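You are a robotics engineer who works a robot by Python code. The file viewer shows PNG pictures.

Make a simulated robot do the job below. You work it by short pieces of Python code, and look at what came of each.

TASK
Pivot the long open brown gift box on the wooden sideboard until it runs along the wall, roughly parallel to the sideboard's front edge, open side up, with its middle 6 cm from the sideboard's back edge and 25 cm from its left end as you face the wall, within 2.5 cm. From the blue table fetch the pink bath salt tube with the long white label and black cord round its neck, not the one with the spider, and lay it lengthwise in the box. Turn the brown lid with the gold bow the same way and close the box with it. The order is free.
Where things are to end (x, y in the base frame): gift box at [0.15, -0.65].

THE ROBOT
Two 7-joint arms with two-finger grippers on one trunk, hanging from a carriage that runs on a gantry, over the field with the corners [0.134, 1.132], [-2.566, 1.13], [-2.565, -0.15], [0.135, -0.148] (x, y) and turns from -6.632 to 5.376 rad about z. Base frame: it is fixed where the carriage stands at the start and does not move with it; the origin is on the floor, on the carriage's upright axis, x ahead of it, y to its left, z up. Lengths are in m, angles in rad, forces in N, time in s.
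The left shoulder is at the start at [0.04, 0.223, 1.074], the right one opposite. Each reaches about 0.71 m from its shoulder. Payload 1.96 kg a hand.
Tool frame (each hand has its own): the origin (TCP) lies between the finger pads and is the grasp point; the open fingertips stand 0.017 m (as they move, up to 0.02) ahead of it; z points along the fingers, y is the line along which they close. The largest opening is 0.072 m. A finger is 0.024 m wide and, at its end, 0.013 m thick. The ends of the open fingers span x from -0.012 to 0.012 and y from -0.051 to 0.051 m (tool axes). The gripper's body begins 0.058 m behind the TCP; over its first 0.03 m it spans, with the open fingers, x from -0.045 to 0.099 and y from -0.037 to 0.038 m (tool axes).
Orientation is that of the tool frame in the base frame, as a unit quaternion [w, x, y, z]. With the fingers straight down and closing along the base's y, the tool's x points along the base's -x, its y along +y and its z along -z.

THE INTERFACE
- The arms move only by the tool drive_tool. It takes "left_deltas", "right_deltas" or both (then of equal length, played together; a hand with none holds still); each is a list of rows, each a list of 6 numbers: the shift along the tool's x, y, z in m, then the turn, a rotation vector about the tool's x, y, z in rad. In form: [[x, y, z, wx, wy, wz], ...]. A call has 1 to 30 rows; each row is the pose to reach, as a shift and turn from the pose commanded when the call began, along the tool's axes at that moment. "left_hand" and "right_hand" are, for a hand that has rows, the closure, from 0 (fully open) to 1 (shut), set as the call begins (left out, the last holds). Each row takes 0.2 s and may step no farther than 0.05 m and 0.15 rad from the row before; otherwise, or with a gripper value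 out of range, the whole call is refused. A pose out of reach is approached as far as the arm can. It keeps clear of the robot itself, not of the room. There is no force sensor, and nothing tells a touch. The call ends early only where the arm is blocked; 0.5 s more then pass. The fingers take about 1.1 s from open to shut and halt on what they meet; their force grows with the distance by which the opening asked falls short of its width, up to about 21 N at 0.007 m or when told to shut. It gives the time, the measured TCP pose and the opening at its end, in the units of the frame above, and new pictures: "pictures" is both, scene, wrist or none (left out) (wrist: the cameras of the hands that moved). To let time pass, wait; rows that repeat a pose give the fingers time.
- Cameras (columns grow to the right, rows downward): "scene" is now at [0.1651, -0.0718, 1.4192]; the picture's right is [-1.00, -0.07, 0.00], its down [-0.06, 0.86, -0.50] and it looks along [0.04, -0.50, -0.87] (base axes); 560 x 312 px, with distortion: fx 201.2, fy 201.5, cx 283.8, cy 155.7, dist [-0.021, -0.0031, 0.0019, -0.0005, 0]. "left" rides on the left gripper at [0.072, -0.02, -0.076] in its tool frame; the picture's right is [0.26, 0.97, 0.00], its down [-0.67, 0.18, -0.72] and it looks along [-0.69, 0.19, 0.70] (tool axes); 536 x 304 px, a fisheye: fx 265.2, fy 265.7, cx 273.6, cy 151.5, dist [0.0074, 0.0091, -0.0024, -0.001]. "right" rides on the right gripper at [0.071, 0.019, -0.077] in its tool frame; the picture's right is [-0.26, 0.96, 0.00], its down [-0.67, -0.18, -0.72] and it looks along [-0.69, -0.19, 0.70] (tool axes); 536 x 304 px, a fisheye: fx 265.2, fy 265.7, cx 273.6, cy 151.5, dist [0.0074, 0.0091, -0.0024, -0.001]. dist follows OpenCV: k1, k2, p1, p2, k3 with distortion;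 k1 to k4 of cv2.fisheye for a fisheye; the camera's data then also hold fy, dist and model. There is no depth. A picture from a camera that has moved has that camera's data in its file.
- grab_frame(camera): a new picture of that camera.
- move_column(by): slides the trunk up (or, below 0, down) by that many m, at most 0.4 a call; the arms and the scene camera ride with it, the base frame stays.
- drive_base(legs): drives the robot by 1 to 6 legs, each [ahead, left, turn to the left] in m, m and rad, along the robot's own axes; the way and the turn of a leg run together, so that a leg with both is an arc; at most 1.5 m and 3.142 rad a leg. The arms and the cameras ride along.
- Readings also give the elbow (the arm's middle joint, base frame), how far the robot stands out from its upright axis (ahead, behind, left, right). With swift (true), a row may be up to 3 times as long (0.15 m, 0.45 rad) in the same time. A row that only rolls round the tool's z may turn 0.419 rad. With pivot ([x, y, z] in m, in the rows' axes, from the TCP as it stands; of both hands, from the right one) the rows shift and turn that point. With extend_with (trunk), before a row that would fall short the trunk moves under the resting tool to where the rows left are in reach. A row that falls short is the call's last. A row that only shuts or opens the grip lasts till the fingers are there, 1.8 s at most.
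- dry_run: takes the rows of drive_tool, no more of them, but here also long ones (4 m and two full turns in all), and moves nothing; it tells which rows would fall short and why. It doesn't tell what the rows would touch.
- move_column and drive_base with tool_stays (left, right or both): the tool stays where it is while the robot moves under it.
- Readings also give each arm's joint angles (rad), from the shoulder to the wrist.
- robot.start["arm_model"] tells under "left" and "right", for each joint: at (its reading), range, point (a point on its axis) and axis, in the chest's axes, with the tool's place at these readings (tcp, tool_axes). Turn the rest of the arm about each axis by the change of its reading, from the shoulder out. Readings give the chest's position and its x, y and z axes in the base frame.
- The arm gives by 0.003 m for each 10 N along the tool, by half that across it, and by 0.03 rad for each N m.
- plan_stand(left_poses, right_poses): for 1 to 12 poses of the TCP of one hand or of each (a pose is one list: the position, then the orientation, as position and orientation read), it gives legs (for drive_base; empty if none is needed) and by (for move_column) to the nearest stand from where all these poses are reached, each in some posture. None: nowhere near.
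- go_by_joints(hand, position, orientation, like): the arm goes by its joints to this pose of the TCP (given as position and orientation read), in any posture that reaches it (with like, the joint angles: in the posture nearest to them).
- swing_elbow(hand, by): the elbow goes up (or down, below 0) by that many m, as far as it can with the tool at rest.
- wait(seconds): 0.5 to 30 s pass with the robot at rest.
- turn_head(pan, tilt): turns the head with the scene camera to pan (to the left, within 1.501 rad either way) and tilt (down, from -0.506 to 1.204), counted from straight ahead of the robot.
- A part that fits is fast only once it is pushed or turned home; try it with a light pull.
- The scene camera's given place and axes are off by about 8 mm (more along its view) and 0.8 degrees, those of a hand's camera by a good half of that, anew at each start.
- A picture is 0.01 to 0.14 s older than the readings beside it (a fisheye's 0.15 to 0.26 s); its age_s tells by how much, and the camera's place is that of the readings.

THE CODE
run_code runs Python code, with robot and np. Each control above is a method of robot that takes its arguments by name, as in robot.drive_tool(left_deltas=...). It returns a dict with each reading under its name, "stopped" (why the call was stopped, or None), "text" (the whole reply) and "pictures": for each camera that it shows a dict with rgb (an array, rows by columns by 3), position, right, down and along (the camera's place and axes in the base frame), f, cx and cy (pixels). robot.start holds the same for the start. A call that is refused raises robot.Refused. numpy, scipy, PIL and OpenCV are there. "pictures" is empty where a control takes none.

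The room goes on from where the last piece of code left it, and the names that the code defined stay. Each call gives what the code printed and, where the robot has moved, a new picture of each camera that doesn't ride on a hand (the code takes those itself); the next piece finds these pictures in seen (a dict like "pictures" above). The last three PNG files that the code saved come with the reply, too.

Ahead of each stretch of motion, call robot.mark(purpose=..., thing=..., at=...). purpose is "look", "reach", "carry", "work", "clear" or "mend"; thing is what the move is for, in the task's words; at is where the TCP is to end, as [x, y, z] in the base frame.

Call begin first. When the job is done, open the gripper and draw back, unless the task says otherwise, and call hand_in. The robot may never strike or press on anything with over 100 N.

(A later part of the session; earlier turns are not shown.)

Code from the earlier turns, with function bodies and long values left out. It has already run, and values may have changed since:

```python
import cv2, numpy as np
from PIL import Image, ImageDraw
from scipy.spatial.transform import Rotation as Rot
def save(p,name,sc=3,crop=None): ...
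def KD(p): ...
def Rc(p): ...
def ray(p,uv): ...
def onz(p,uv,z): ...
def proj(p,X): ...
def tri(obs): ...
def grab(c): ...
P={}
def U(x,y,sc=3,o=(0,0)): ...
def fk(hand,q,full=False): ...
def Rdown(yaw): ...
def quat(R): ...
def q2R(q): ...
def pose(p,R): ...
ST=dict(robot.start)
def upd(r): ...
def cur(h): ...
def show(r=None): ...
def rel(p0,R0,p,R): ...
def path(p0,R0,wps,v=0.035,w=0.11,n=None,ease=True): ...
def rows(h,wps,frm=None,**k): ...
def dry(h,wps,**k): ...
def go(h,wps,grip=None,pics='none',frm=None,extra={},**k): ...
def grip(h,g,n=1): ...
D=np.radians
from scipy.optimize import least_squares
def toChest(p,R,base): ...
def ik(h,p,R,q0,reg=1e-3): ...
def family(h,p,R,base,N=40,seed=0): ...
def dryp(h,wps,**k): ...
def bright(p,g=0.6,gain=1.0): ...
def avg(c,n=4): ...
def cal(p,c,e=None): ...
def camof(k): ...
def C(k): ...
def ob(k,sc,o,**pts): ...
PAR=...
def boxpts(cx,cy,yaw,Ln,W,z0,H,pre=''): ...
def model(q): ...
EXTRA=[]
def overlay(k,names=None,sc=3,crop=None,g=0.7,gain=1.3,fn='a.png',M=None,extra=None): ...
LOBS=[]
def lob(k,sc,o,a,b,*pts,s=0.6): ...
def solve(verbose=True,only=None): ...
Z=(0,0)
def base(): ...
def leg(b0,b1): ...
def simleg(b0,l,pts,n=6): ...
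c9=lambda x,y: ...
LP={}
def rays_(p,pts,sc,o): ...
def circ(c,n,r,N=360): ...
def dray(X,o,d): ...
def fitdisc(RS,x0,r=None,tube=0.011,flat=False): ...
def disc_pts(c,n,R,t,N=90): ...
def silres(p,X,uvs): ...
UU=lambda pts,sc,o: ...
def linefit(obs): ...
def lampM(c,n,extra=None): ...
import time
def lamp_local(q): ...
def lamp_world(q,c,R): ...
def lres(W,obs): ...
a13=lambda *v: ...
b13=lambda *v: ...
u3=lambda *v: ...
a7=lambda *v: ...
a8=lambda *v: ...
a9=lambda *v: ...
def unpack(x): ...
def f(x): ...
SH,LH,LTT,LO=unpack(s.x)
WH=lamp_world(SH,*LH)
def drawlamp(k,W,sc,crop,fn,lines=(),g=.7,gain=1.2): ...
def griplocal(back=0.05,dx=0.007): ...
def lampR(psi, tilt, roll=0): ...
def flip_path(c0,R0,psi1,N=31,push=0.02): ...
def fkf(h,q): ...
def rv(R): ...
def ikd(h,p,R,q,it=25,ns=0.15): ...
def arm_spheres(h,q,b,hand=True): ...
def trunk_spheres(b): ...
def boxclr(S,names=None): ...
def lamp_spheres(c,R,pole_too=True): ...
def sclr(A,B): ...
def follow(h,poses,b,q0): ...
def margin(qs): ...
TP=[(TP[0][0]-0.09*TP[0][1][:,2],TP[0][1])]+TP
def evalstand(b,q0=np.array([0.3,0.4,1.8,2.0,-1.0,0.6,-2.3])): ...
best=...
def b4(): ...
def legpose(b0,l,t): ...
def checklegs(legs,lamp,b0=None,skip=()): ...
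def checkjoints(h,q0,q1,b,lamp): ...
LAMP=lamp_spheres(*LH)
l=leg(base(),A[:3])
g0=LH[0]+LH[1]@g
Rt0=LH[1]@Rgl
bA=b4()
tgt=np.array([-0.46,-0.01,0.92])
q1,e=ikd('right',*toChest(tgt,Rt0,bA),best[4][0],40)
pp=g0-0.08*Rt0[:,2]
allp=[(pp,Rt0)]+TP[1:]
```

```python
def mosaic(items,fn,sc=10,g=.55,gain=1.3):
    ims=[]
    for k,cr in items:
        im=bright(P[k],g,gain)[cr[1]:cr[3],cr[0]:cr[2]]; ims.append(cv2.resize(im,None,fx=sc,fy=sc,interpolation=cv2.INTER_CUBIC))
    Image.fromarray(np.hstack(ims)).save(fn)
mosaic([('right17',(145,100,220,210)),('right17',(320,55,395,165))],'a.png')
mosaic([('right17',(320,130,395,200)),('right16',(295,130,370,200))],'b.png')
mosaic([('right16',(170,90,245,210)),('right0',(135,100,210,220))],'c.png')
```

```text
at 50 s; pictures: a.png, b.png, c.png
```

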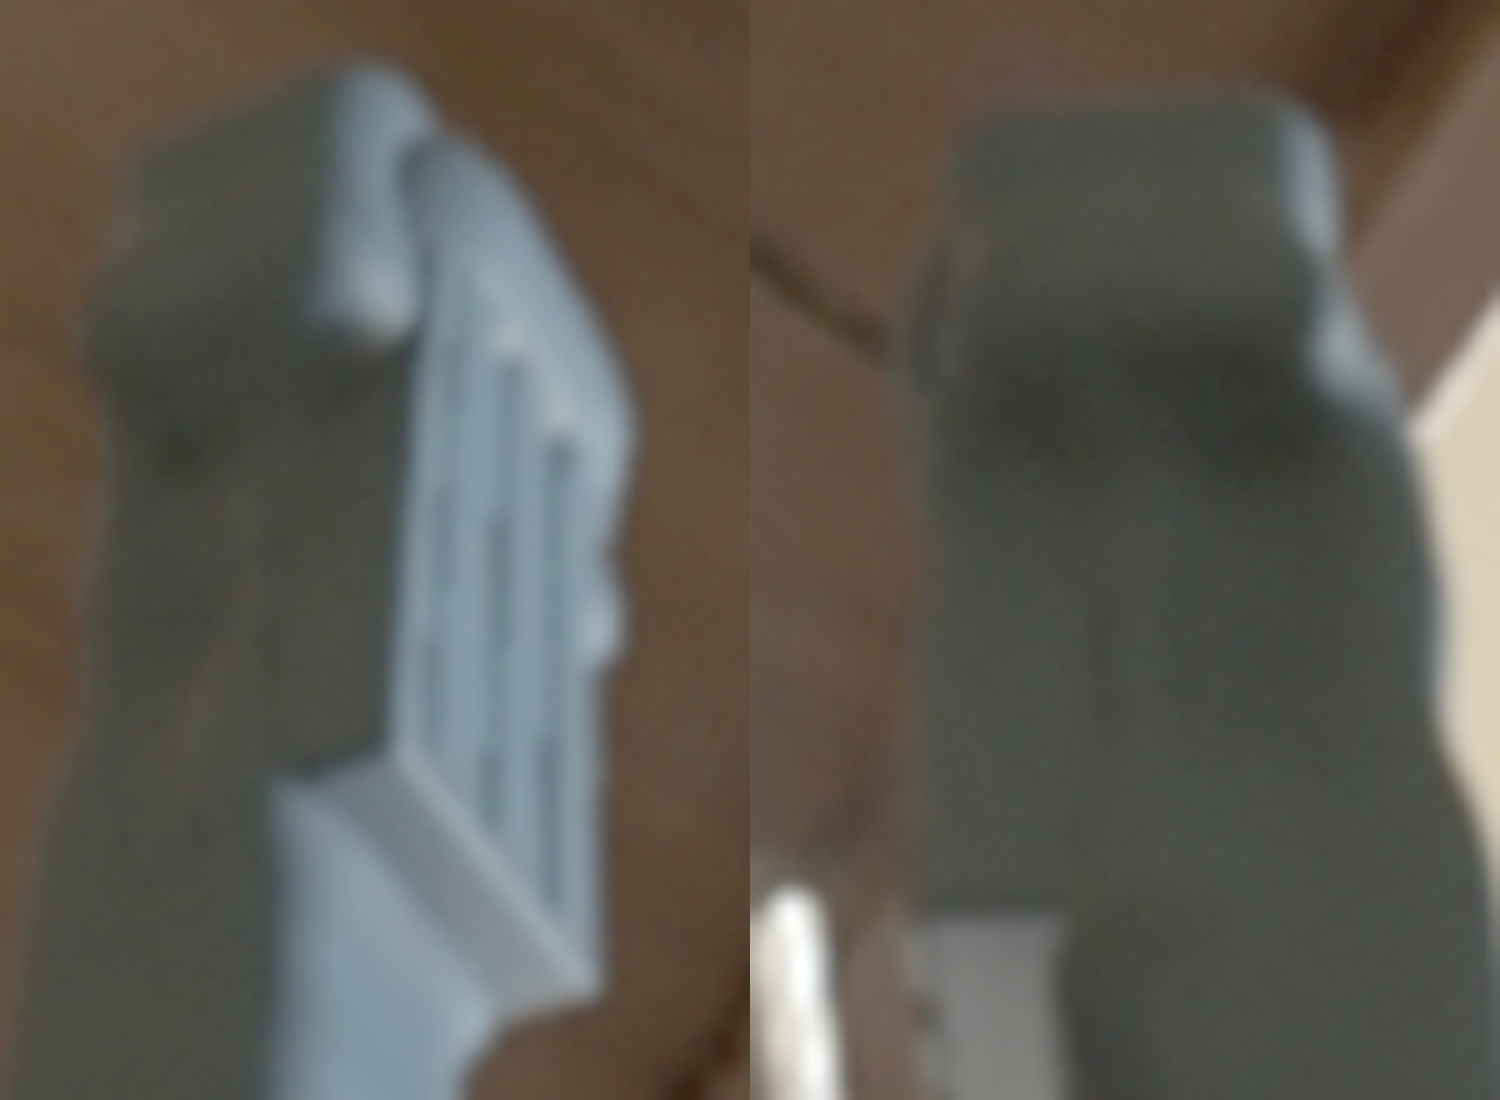

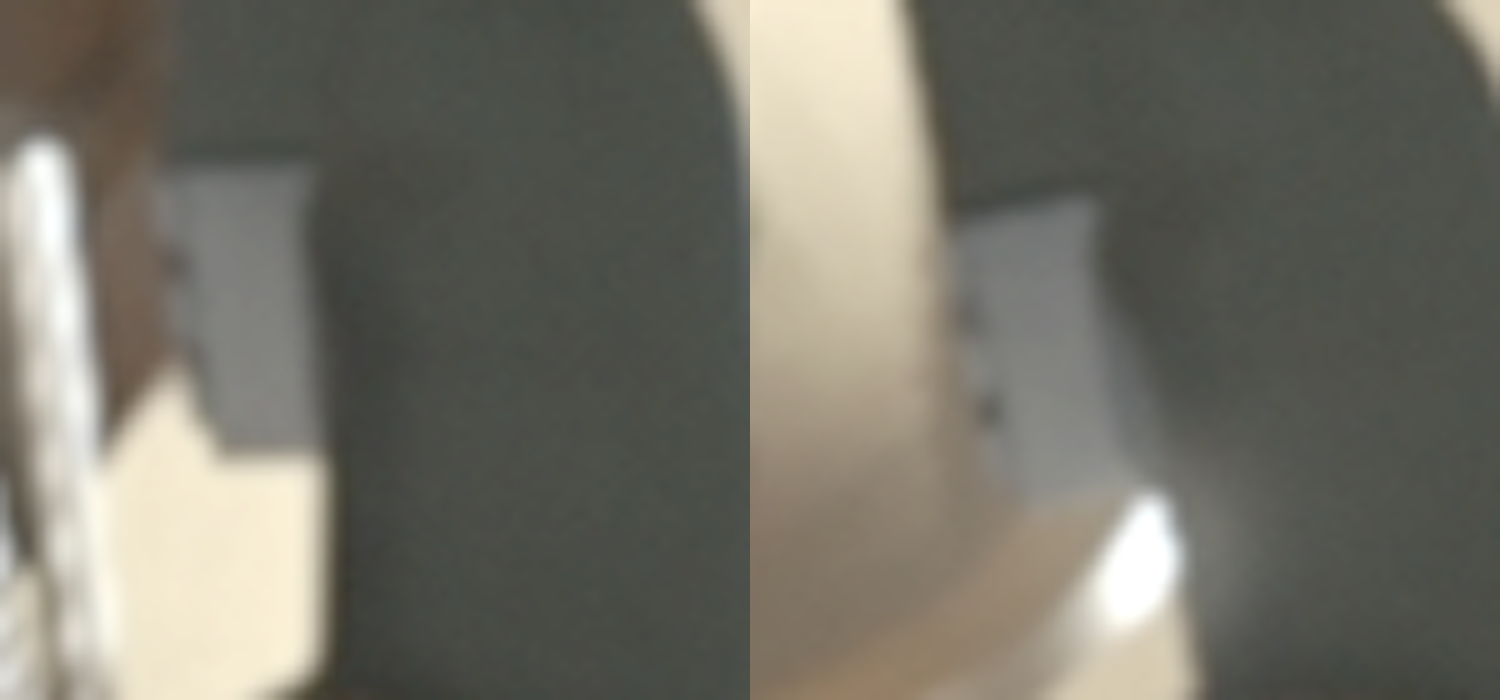

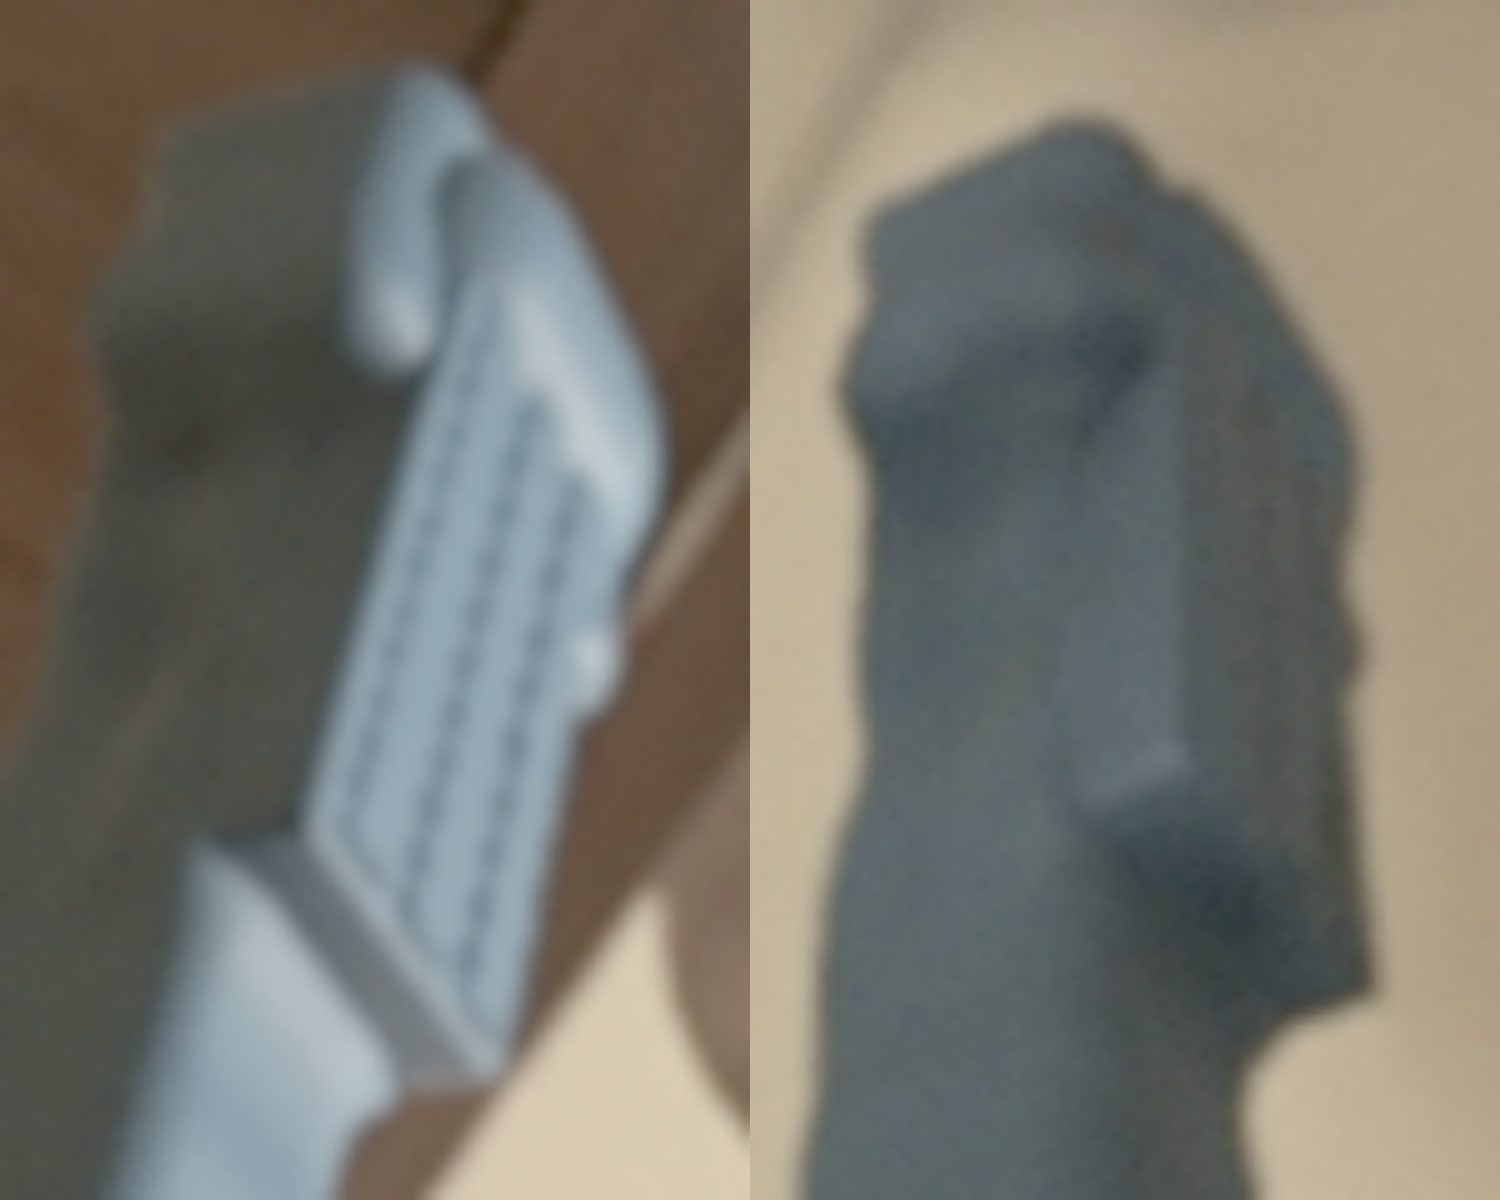

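```python
def toolcam(h):
    sg=1 if h=='right' else -1; p=dict(P['right0'])
    R=np.array([[-0.262*sg,0.965,0],[-0.674,-0.183*sg,-0.716],[-0.691,-0.187*sg,0.698]]).T; R=Rot.from_matrix(R).as_matrix()
    p['position']=np.array([0.0713,0.0194*sg,-0.0767]); p['right'],p['down'],p['along']=R.T; return p
P['rightT']=toolcam('right'); P['leftT']=toolcam('left')
PAR.update(pw=0.009,ya=.032,za=-.02,yb=.02,zb=-.02,yc=.036,zc=-.02,yd=.009,zd=-.02,tBLx=-.92,tBLy=-.69,tFLx=-.92,tFLy=.065,ztab=.745,FRx=-0.795)
def ex2(q):
    o={}
    for s_ in'abcd':
        for n,sx,sy in(('Ln',1,-1),('Lf',-1,-1),('Rn',1,1),('Rf',-1,1)): o[n+s_]=np.array([sx*q['pw'],sy*q['y'+s_],q['z'+s_]])
    o['tBL']=np.array([q['tBLx'],q['tBLy'],q['ztab']]); o['tFL']=np.array([q['tFLx'],q['tFLy'],q['ztab']]); o['FR']=np.array([q['FRx'],q['FRy'],q['zt']]); return o
EXTRA.append(ex2)
ob('rightT',10,(145,100),Lna=(392,752),Lfa=(603,992)); ob('rightT',10,(320,130),Rna=(160,168),Rfa=(218,460))
ob('rightT',10,(170,90),Lnb=(305,828),Lfb=(502,1078)); ob('rightT',10,(295,130),Rnb=(200,222),Rfb=(270,508))
ob('rightT',10,(135,100),Lnc=(437,762),Lfc=(630,995)); ob('rightT',3,Z,Rnc=(1037,430),Rfc=(1052,523),Lnd=(657,520),Lfd=(705,595),Rnd=(885,475),Rfd=(915,563))
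ob('leftT',3,Z,Rnc=(1065,495),Rfc=(1008,556),Lnc=(598,398),Lfc=(587,484))
ob('right7',3,Z,BL=(392,453),FL=(1128,292))
ob('right9',3,Z,FR=(1013,60),tBL=(910,555,1.2),p3=(1517,61),p2=(1460,350))
ob('right10',3,Z,FR=(996,42),tBL=(907,532,1.2),p3=(1480,41),p2=(1434,325))
ob('right11',3,Z,tBL=(900,452,1.2),p2=(1365,244),p1=(1546,212))
ob('right14',3,Z,FR=(531,87),tBL=(413,437,1.2),FL=(1582,470),p4=(1184,313),p2=(849,444),BL=(1363,673))
ob('left9',3,Z,p3=(805,120),p4=(1140,212),p1=(1010,447),p2=(734,395),BR=(380,514,1.2),BL=(1393,667),tBL=(303,408,1.2))
ob('left11',3,Z,p4=(1085,123),p1=(987,334),p2=(749,285),FL=(1588,356),BL=(1362,589),BR=(430,418,1.2),tBL=(355,326,1.2))
ob('left13',3,Z,p4=(803,426),p2=(932,657),tFL=(335,597,1.5))
ob('scene13',3,Z,p1=(568,463),p2=(723,409),p4=(606,614),FR=(997,494),BR=(863,221),tBL=(937,254,1.2),tFL=(1180,712,1.2))
ob('scene14',3,Z,p1=(858,238),p2=(994,260),p4=(830,353),FR=(1188,438),BR=(1190,181),BL=(477,61),FL=(338,269),tBL=(1232,248,1.2),tFL=(1237,722,1.2))
LOBS[:]=[o for o in LOBS if o[0]!='scene2']
t0=time.time(); solve(); print(time.time()-t0)
```

```text
zt 0.8461±0.0026, bx 0.3191±0.0009, by -0.3356±0.0008, byaw 4.1036±0.0036, BL_ 0.1800±0.0009, BW 0.0897±0.0007, BH 0.0409±0.0010, FLx 0.4024±0.0011, FLy -0.2463±0.0009, BLx 0.4029±0.0016, BLy -0.7016±0.0017, BRx -0.7909±0.0021, BRy -0.7043±0.0024, p1x -0.3134±0.0012, p1y -0.4687±0.0012, p2x -0.5118±0.0010, p2y -0.4750±0.0011, p3x -0.5151±0.0010, p3y -0.2763±0.0009, p4x -0.3185±0.0009, p4y -0.2709±0.0008, FRy -0.2479±0.0010, pw 0.0075±0.0001, ya 0.0259±0.0004, za -0.0162±0.0026, yb 0.0192±0.0003, zb -0.0166±0.0026, yc 0.0290±0.0004, zc -0.0159±0.0026, yd 0.0128±0.0002, zd -0.0180±0.0026, tBLx -0.9208±0.0026, tBLy -0.6969±0.0060, tFLx -0.9180±0.0048, tFLy 0.0642±0.0030, ztab 0.7403±0.0059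, FRx -0.7939±0.0009
scene [0.004  0.0052 0.0004] [ 0.2094  0.7165 -0.0235]
left [-0.0005  0.0029 -0.0026] [-0.9973 -0.154  -0.7171]
right [ 0.0044 -0.0003  0.0063] [ 0.1602 -0.2913  0.0477]
rms 0.7596983635040471 0.756959550775484
   leftT Rfc [0.9959 1.3548]
24.40596294403076
at 50 s; pictures: none, as the robot has not moved
```

```python
PAR.update(sx=-0.395,sy=-0.705,sz=0.98,sw=0.043,sh=0.043,kx=-0.417,ky=-0.235,kz=0.705)
EXTRA.append(lambda q:dict(sTL=np.array([q['sx']+q['sw'],q['sy'],q['sz']+q['sh']]),sTR=np.array([q['sx']-q['sw'],q['sy'],q['sz']+q['sh']]),sBL=np.array([q['sx']+q['sw'],q['sy'],q['sz']-q['sh']]),sBR=np.array([q['sx']-q['sw'],q['sy'],q['sz']-q['sh']]),knob=np.array([q['kx'],q['ky'],q['kz']])))
ob('scene13',3,Z,sTL=(492,196,1),sTR=(568,175,1),sBR=(596,230,1),sBL=(528,254,1),knob=(724,627,1))
ob('scene14',3,Z,sTL=(925,3,1),sTR=(993,10,1),sBR=(980,77,1),sBL=(921,69,1))
ob('left11',3,Z,sBR=(771,577,1),sBL=(862,587,1),sTL=(862,671,1),sTR=(768,661,1))
ob('right11',3,Z,sBR=(1439,518,1),sBL=(1510,497,1),sTL=(1552,573,1),sTR=(1481,600,1))
ob('right15',3,Z,sBL=(860,170,1),sTR=(882,288,1),sBR=(813,243,1))
ob('left13',7,(170,60),knob=(465,437,1)); ob('right16',3,Z,knob=(622,68,1.2)); ob('right17',3,Z,knob=(716,183,1.2)); ob('scene17',7,(250,80),knob=(345,362,1))
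lob('right16',3,Z,'FL','FR',(1072,5),(945,195),(655,600),(605,680),s=1.5); lob('right17',3,Z,'FL','FR',(1348,3),(1165,290),s=1.5)
solve()
def recal(obs): 
    return obs
cam=lambda k:C(k)
R15,R16,R17,S17,S13,L13=[C(k) for k in('right15','right16','right17','scene17','scene13','left13')]
a17=lambda *v:UU(v,7,(250,80))
OH2=[('l',R17,'elbow-','foot-',u3((800,40),(870,280),(935,520))),('l',R16,'elbow-','foot-',u3((668,10),(745,200),(800,350))),('l',R16,'elbow+','foot+',u3((688,10),(765,200),(815,340))),
 ('l',R15,'elbow-','foot-',u3((452,10),(580,260))),('l',R15,'elbow+','foot+',u3((482,10),(600,245))),('p',R16,'switch',U(792,566)),
 ('s',R16,'disc',u3((708,560),(735,620),(800,648),(870,652),(940,625),(1008,570),(900,352))),('s',R15,'disc',u3((780,230),(832,290),(820,360),(760,435),(690,492))),
 ('l',S17,'elbow+','foot+',a17((265,465),(510,247))),('l',S17,'elbow-','foot-',a17((300,475),(545,267))),('p',S17,'elbow',a17((241,508))[0],0.7),
 ('s',S17,'disc',a17((450,95),(470,50),(520,36),(600,68),(700,145),(760,225),(772,280),(740,315),(680,322),(600,290),(480,180))),
 ('s',S17,'rim',a17((490,510),(550,560),(598,665),(585,693),(520,640),(478,550))),
 ('p',L13,'elbow',b13((243,243))[0],.7),('l',L13,'elbow-','foot-',b13((222,290),(290,880))),('l',L13,'elbow+','foot+',b13((275,275),(355,870))),
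 ('p',S13,'elbow',a13((232,962))[0],.7),('l',S13,'elbow+','neck+',a13((300,915),(555,842))),('l',S13,'elbow-','neck-',a13((290,975),(560,885)))]
def fitlamp(obs,c,R,free=(),pri=None,verbose=True):
    def f(x):
        q=dict(SH); q.update({n:SH[n]+x[6+i] for i,n in enumerate(free)}); Rn_=Rot.from_rotvec(x[3:6]).as_matrix()@R; W=lamp_world(q,c+x[:3],Rn_)
        return np.r_[lres(W,obs),x[6:]/0.005,x[:3]/0.1,x[3:6]/1.0,[] if pri is None else pri(W)]
    s=least_squares(f,np.zeros(6+len(free)),x_scale=0.01,loss='soft_l1'); x=s.x
    for i,n in enumerate(free): SH[n]+=x[6+i]
    c2,R2=c+x[:3],Rot.from_rotvec(x[3:6]).as_matrix()@R; e=Rot.from_matrix(R2).as_euler('ZYX')
    if verbose: print('rms %.2f'%np.sqrt((s.fun**2).mean()),'shift',x[:3],np.degrees(x[3:6]).round(1),x[6:],'c',c2,'psi,roll,tilt',np.degrees([e[0]+np.pi/2,e[1],-e[2]]).round(1))
    return c2,R2
LH=fitlamp(OH2,*LH,free=('ye','he','t','ym','hm')); WH=lamp_world(SH,*LH); LL=lamp_local(SH)
p0,R0=cur('right')
for n in('elbow+','elbow-','foot+','foot-'): print(n,R0.T@(WH[n]-p0))
d=WH['disc']; print(d[d[:,2].argmin()])
drawlamp('right16',WH,3,None,'a.png'); drawlamp('right17',WH,3,None,'b.png')
```

```text
zt 0.8467±0.0015, bx 0.3186±0.0008, by -0.3357±0.0008, byaw 4.1034±0.0036, BL_ 0.1800±0.0009, BW 0.0896±0.0007, BH 0.0409±0.0009, FLx 0.4019±0.0010, FLy -0.2464±0.0009, BLx 0.4021±0.0014, BLy -0.7018±0.0017, BRx -0.7916±0.0020, BRy -0.7037±0.0023, p1x -0.3139±0.0011, p1y -0.4683±0.0012, p2x -0.5122±0.0010, p2y -0.4745±0.0010, p3x -0.5153±0.0010, p3y -0.2759±0.0009, p4x -0.3188±0.0008, p4y -0.2707±0.0008, FRy -0.2474±0.0009, pw 0.0076±0.0001, ya 0.0261±0.0004, za -0.0164±0.0019, yb 0.0193±0.0003, zb -0.0169±0.0019, yc 0.0292±0.0004, zc -0.0161±0.0019, yd 0.0129±0.0002, zd -0.0182±0.0019, tBLx -0.9209±0.0026, tBLy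 -0.6954±0.0059, tFLx -0.9177±0.0047, tFLy 0.0647±0.0029, ztab 0.7415±0.0054, FRx -0.7940±0.0009, sx -0.3960±0.0013, sy -0.6997±0.0027, sz 0.9991±0.0021, sw 0.0425±0.0008, sh 0.0433±0.0008, kx -0.4197±0.0012, ky -0.2368±0.0021, kz 0.7091±0.0012
scene [ 0.0044  0.0054 -0.0001] [0.2305 0.7313 0.014 ]
left [-0.0005  0.003  -0.0032] [-1.0067 -0.1812 -0.6856]
right [ 0.0045 -0.0001  0.0056] [ 0.1982 -0.3266  0.0429]
rms 0.7256265731854968 0.7693266348342541
   leftT Rfc [1.05   1.3002]
rms 1.29 shift [0.0035 0.0024 0.0087] [ 0.1 -0.6 -0.2] [ 0.0021 -0.004   0.0024  0.0023 -0.0069] c [-0.52   -0.2605  0.9059] psi,roll,tilt [ 25.3  11.8 150.1]
elbow+ [0.0428 0.0104 0.083 ]
elbow- [0.0428 0.0103 0.0608]
foot+ [-0.1855  0.0088  0.0831]
foot- [-0.1855  0.0088  0.0608]
[-0.5644 -0.3096  0.8516]
at 50 s; pictures: a.png, b.png
```

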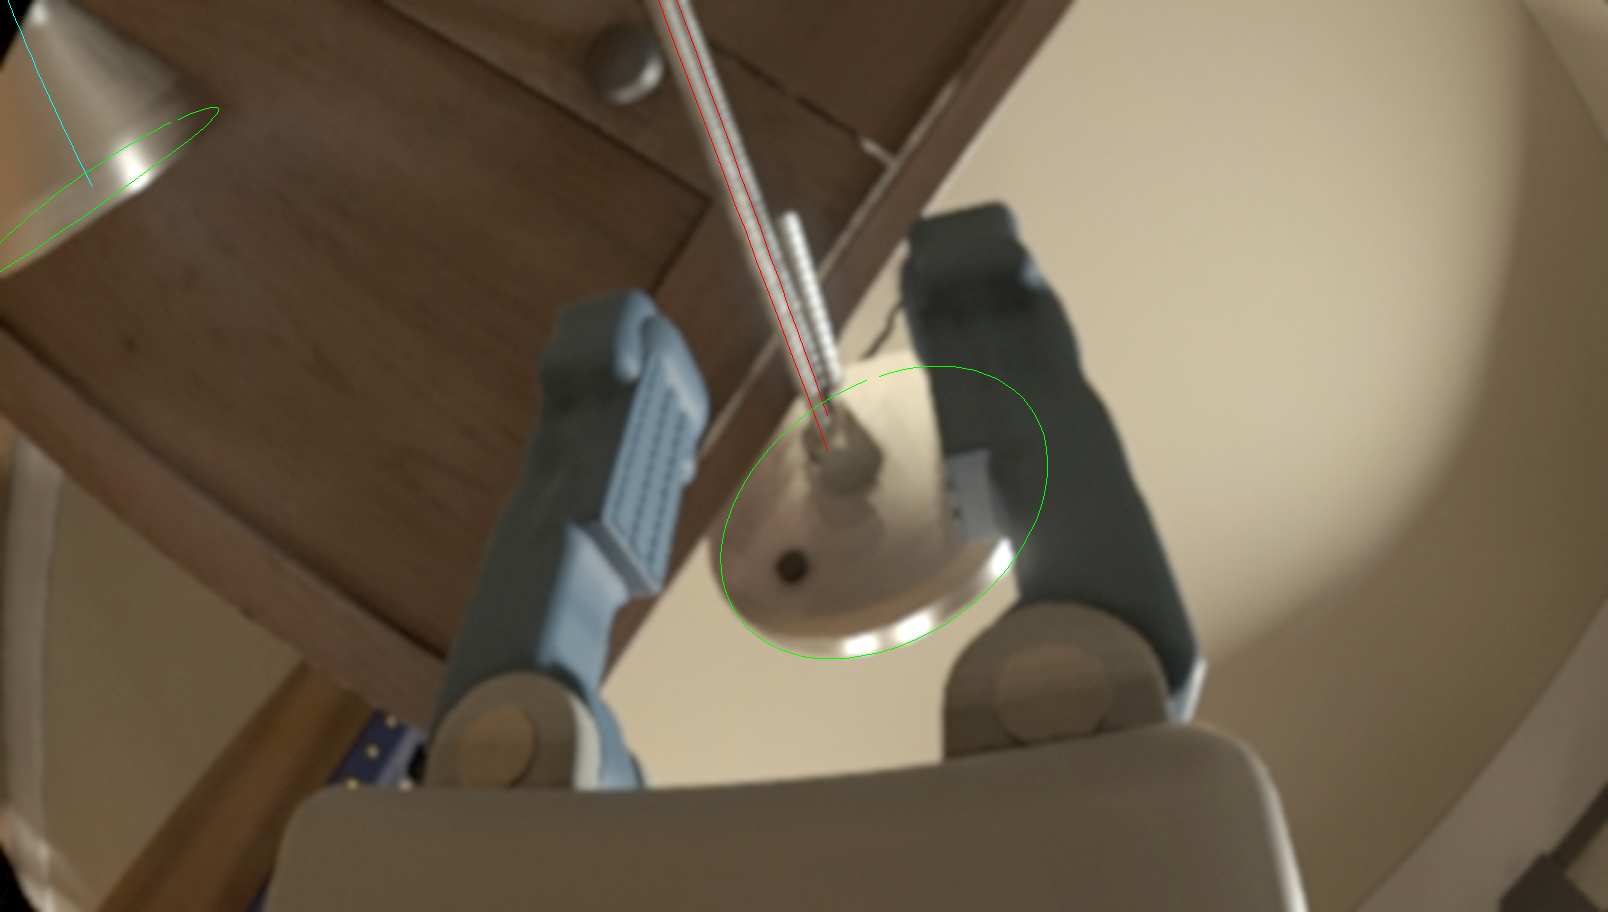

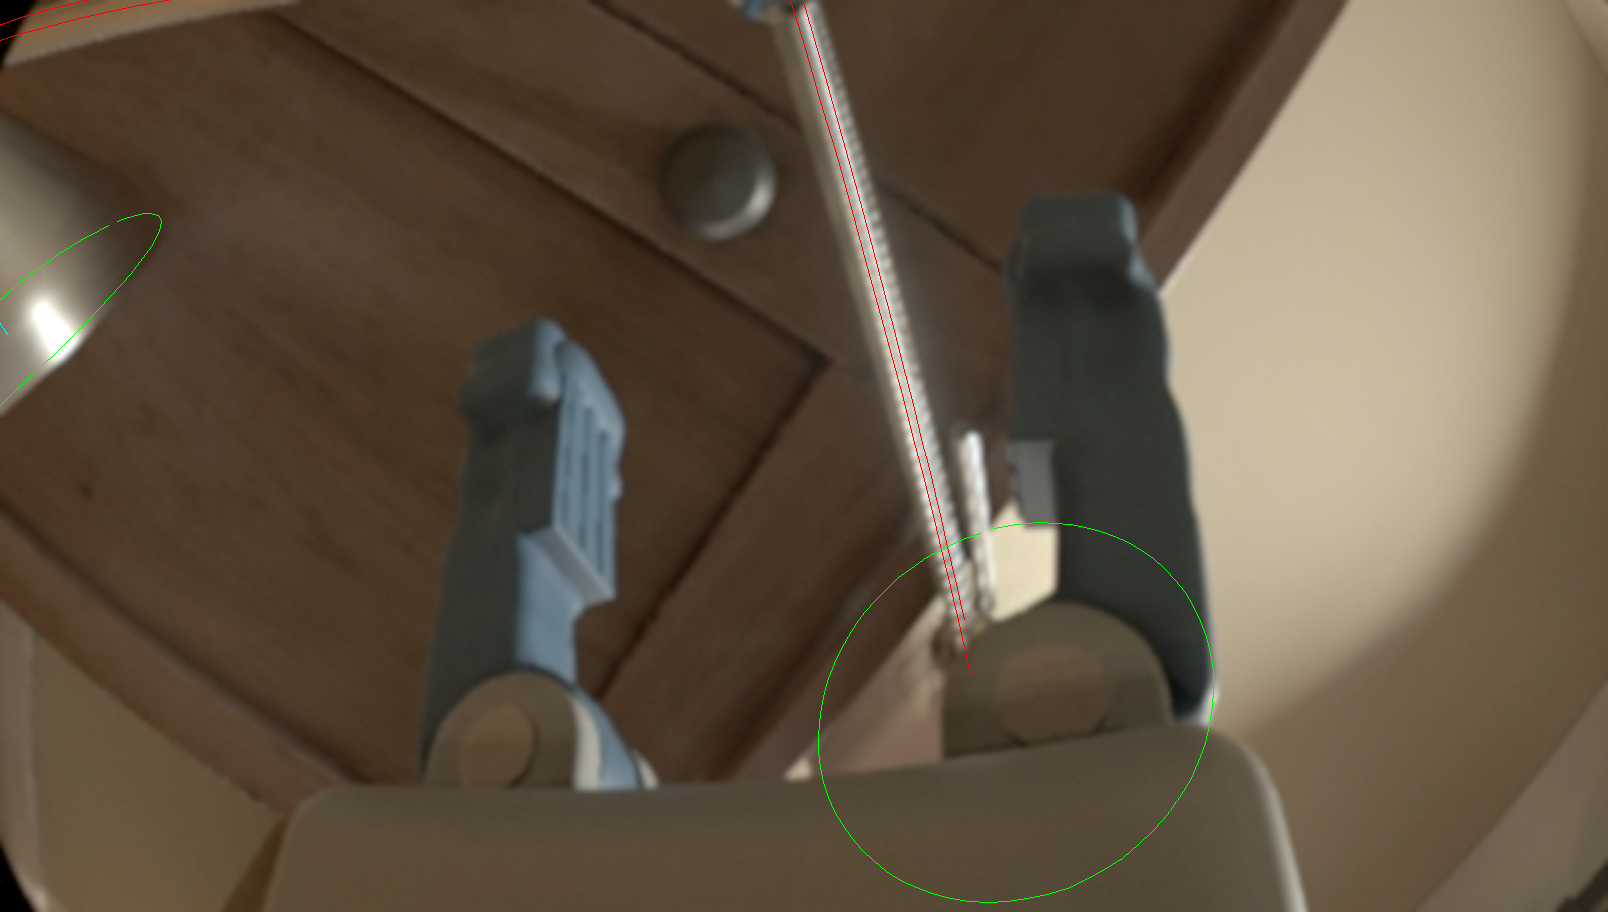

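```python
ZT=0.8467; LP['plug']=np.array([-0.393,-0.684,0.968])
pole=(LL['elbow']-LL['foot']); pole/=np.linalg.norm(pole)
g,Rgl=griplocal(0.05,0.008); g0=LH[0]+LH[1]@g; Rt0=LH[1]@Rgl; g0=g0-0.001*Rt0[:,1]
robot.mark(purpose='mend',thing='toppled desk lamp',at=[float(a) for a in g0])
w=[(g0-0.045*Rt0[:,2],Rt0),(g0,Rt0)]
dryp('right',w,v=0.018)
r=go('right',w,grip=0.38,v=0.018); show()
for c in('scene','right'): P[c+'18']=avg(c,3)
drawlamp('right18',WH,3,None,'a.png'); drawlamp('scene18',WH,8,(255,80,370,210),'b.png')
```

```text
6 every row is in reach
t 52.1 stopped None base [-0.5311, 0.3433, -0.994] chest [-0.5314, 0.3406, 1.0915]
left [-0.022   0.3146  0.9681] yaw 43.5 z [ 0.0019  0.0007 -1.    ] w 0.072 q [2.964, 1.07, 0.248, 1.927, 1.426, -0.471, -2.461] elb [-0.1078, 0.5105, 1.2175]
right [-0.4024 -0.1734  0.7349] yaw 38.2 z [ 0.4231 -0.8829 -0.2036] w 0.0448 q [0.293, 0.311, 2.159, 1.306, -0.857, 0.347, -1.861] elb [-0.6955, 0.0817, 0.8516]
at 52 s; pictures: scene, a.png, b.png
```

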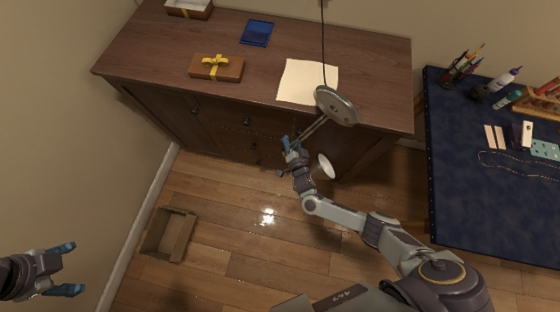

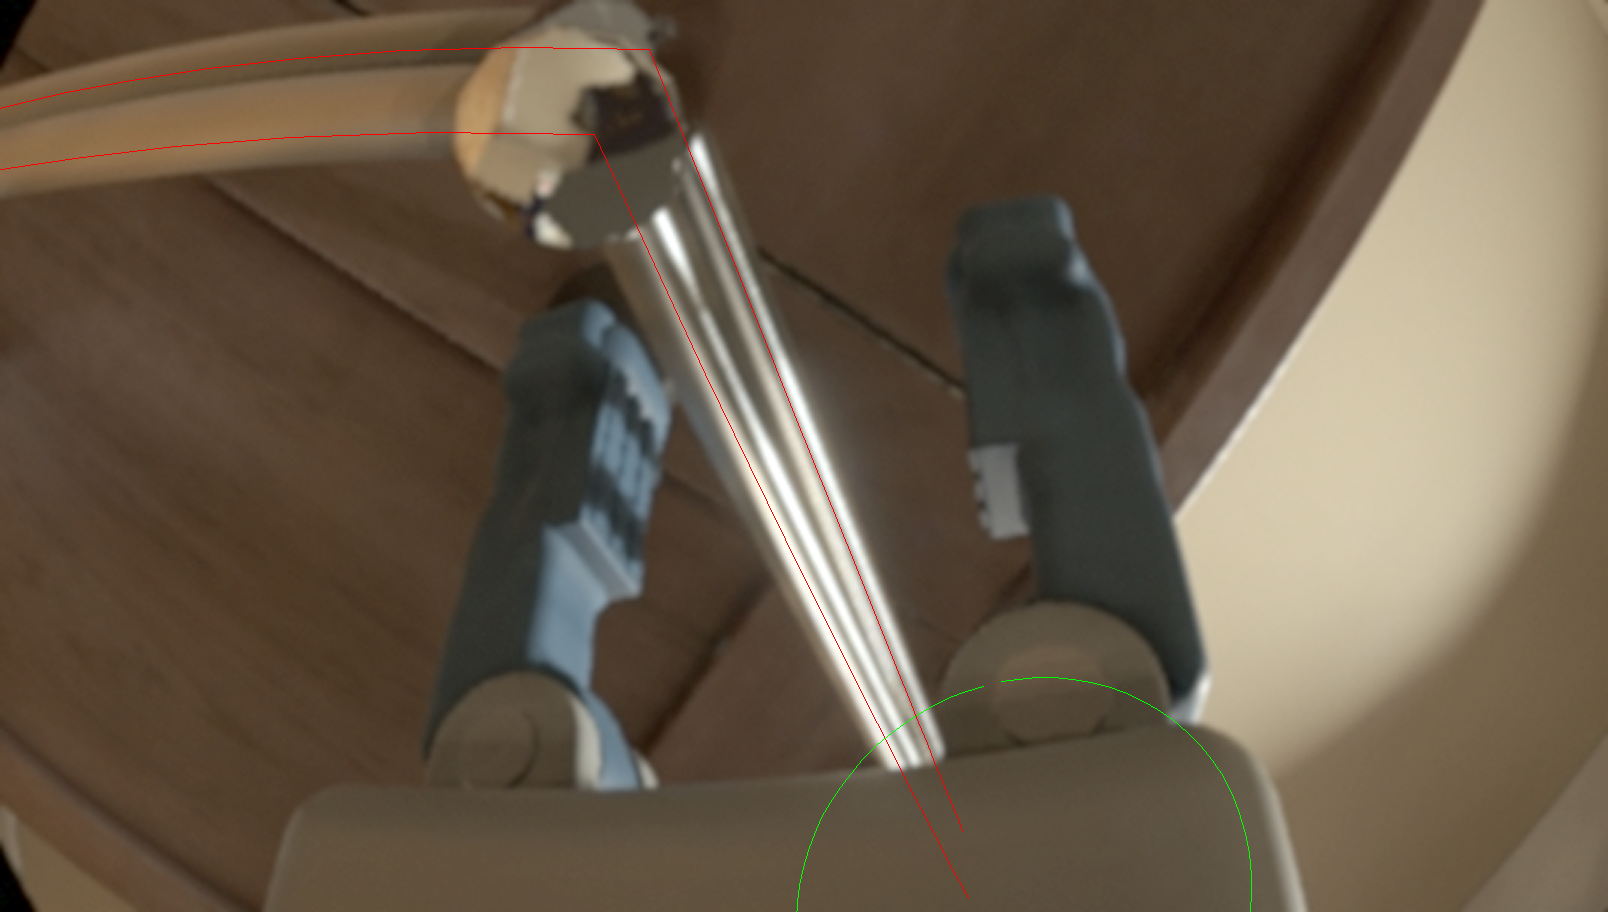

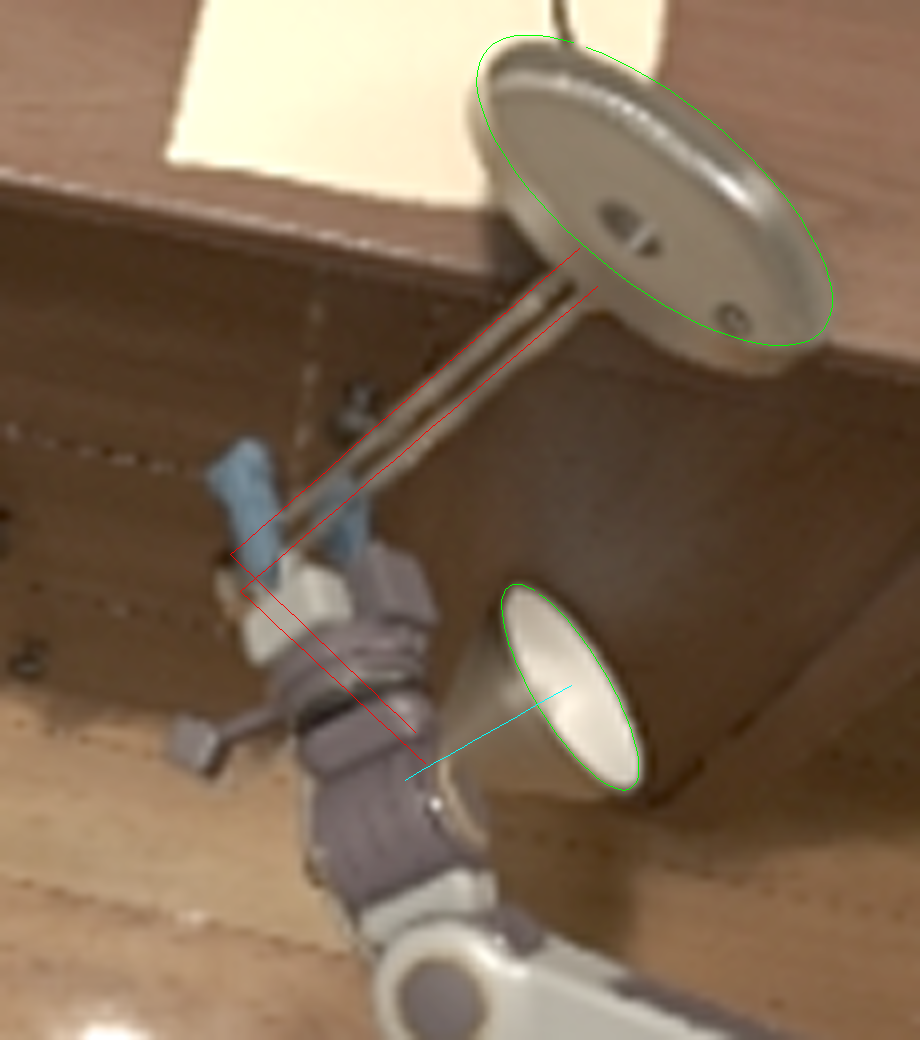

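```python
r=grip('right',1.0); show()
for c in('scene','right'): P[c+'19']=avg(c,3)
drawlamp('right19',WH,3,None,'a.png'); drawlamp('scene19',WH,8,(255,80,370,210),'b.png')
```

```text
t 53.3 stopped None base [-0.5311, 0.3433, -0.994] chest [-0.5314, 0.3405, 1.0915]
left [-0.0219  0.3145  0.9681] yaw 43.5 z [ 0.0007 -0.0019 -1.    ] w 0.072 q [2.964, 1.07, 0.248, 1.927, 1.426, -0.471, -2.461] elb [-0.1078, 0.5105, 1.2175]
right [-0.4025 -0.1736  0.7347] yaw 38.4 z [ 0.4239 -0.8823 -0.2044] w 0.0 q [0.293, 0.312, 2.159, 1.306, -0.855, 0.347, -1.859] elb [-0.6985, 0.0819, 0.8512]
at 53 s; pictures: scene, a.png, b.png
```

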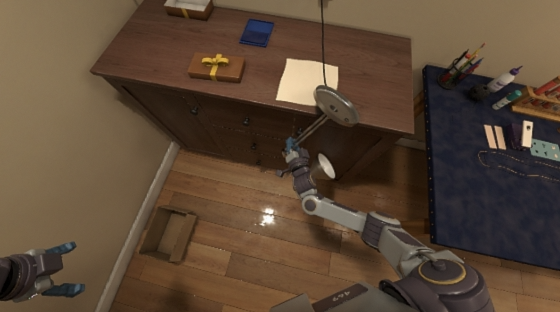

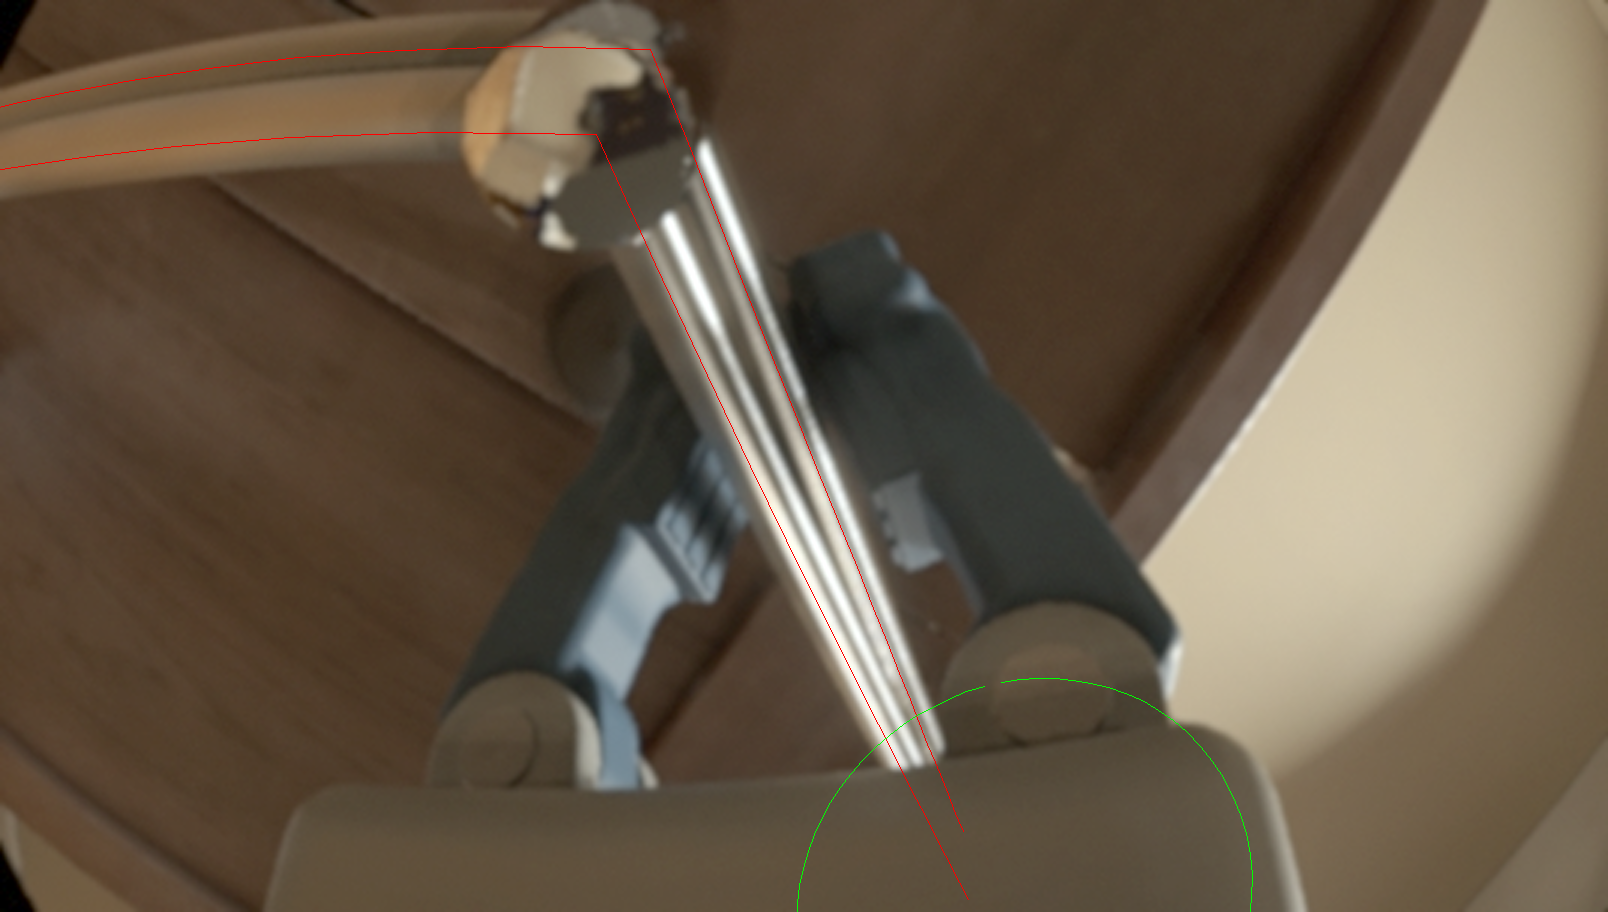

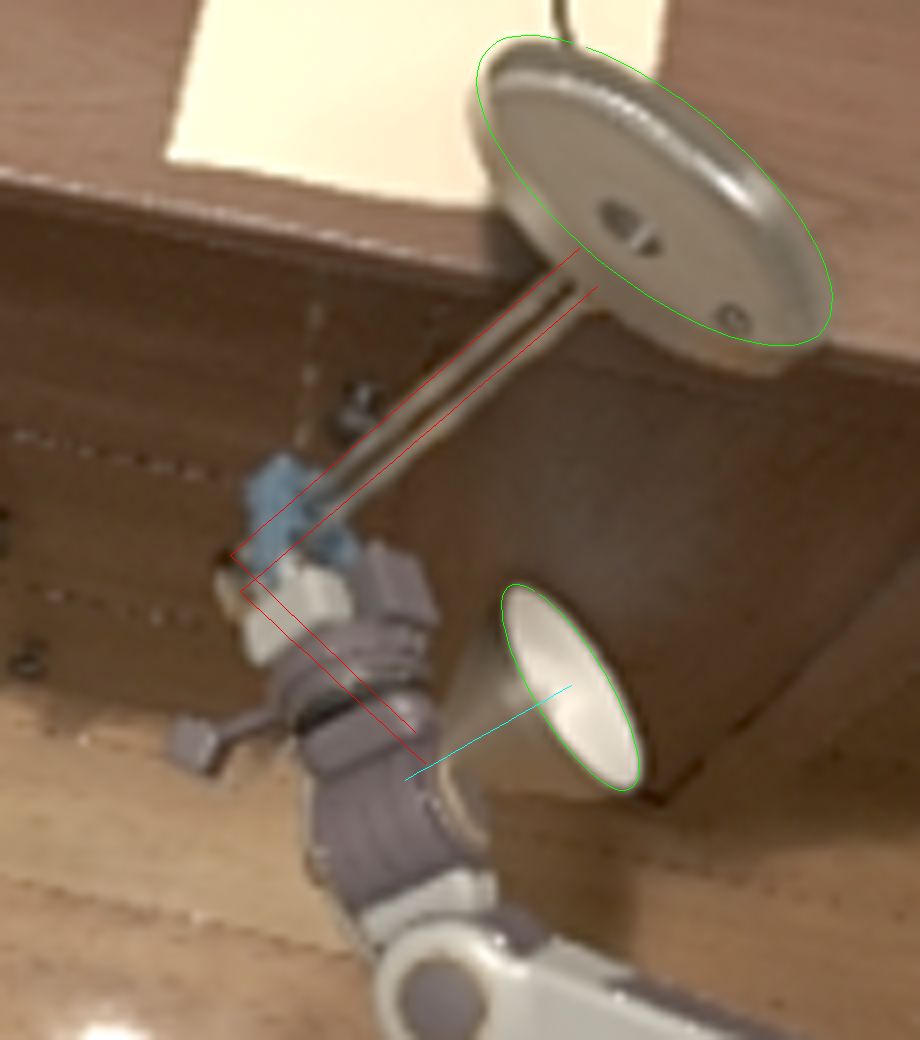

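```python
FP=flip_path(*LH,D(50),N=41,push=0.01)
p0,R0=cur('right'); g=LH[1].T@(p0-LH[0]); Rgl=LH[1].T@R0; print(g)
TPs=[(c+R@g,R@Rgl) for c,R in FP]
dry('right',TPs[2::2])
def run(poses,**k):
    p0,R0=cur('right'); r=upd(robot.drive_tool(right_deltas=[rel(p0,R0,p,R) for p,R in poses],**k))
    if r['stopped'] or 'short' in r['text']: print(r['text'])
    p,R=cur('right'); print('err',p-poses[-1][0],rv(poses[-1][1].T@R),'w',ST['right_width'],ST['right_joint angles'])
def look(n,c,R,crop=(230,40,390,220)):
    for cm in('scene','right'): P[cm+str(n)]=avg(cm,2)
    W=lamp_world(SH,c,R); drawlamp('right%d'%n,W,2,None,'a.png'); drawlamp('scene%d'%n,W,6,crop,'b.png')
run(TPs[1:9]); look(20,*FP[8])
```

```text
[ 0.0072 -0.0378  0.2218]
every row is in reach
err [-0.0005 -0.0011 -0.0024] [-0.0024  0.0024  0.0003] w 0.0 [0.344, 0.387, 2.175, 1.691, -0.873, 0.49, -1.573]
at 56 s; pictures: scene, a.png, b.png
```

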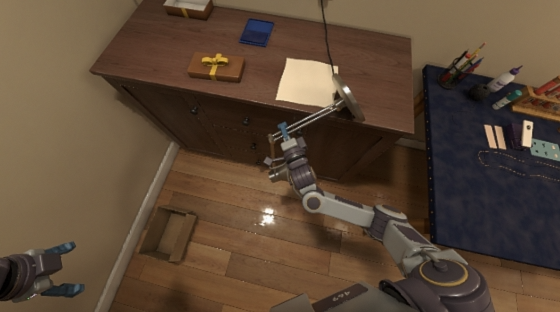

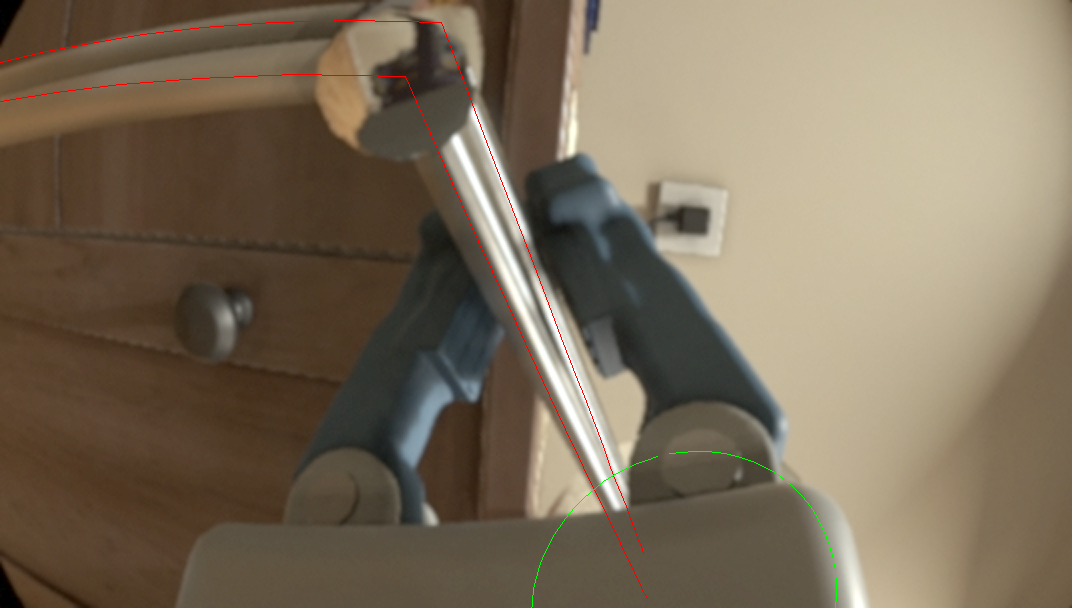

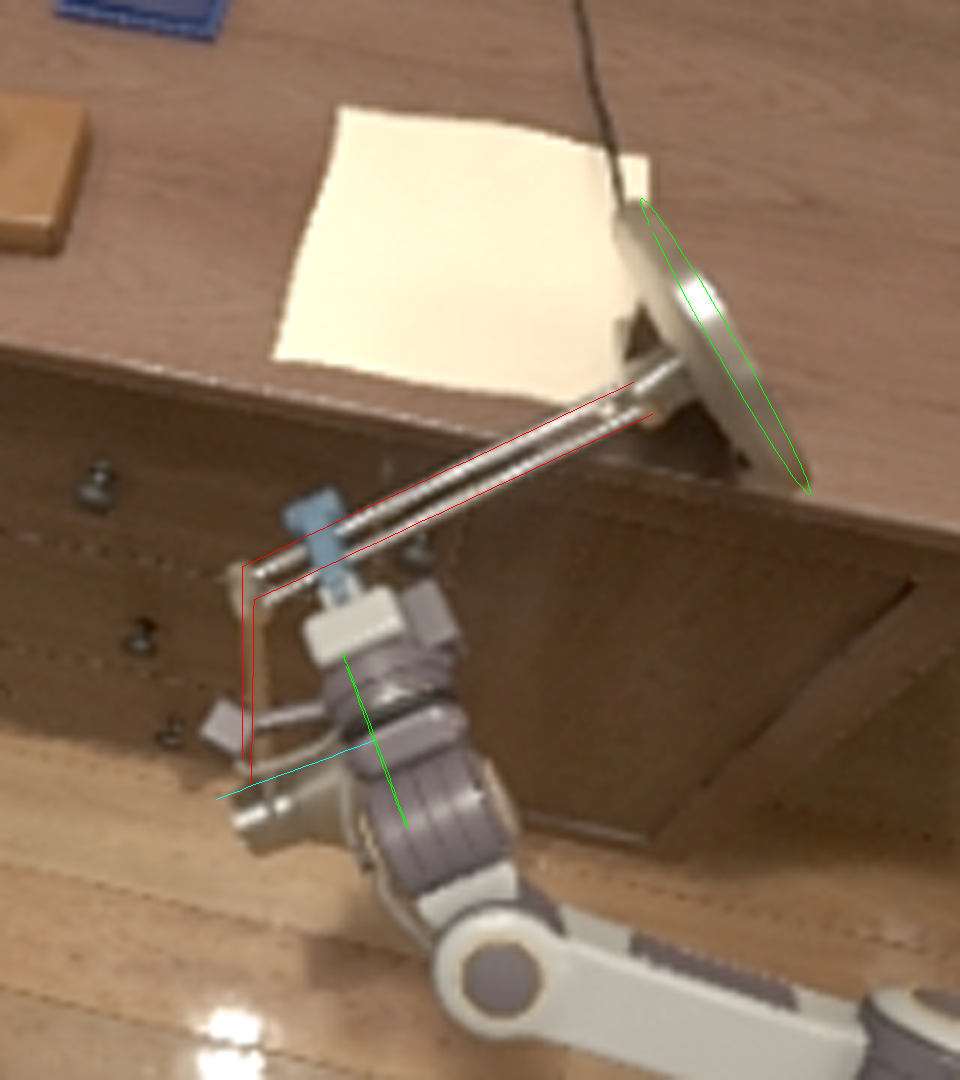

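```python
run(TPs[9:18]); look(21,*FP[17])
```

```text
err [0.0007 0.0021 0.0006] [ 0.0006 -0.0042  0.0021] w 0.0 [0.508, 0.916, 2.164, 2.225, -0.677, 0.742, -0.691]
at 58 s; pictures: scene, a.png, b.png
```

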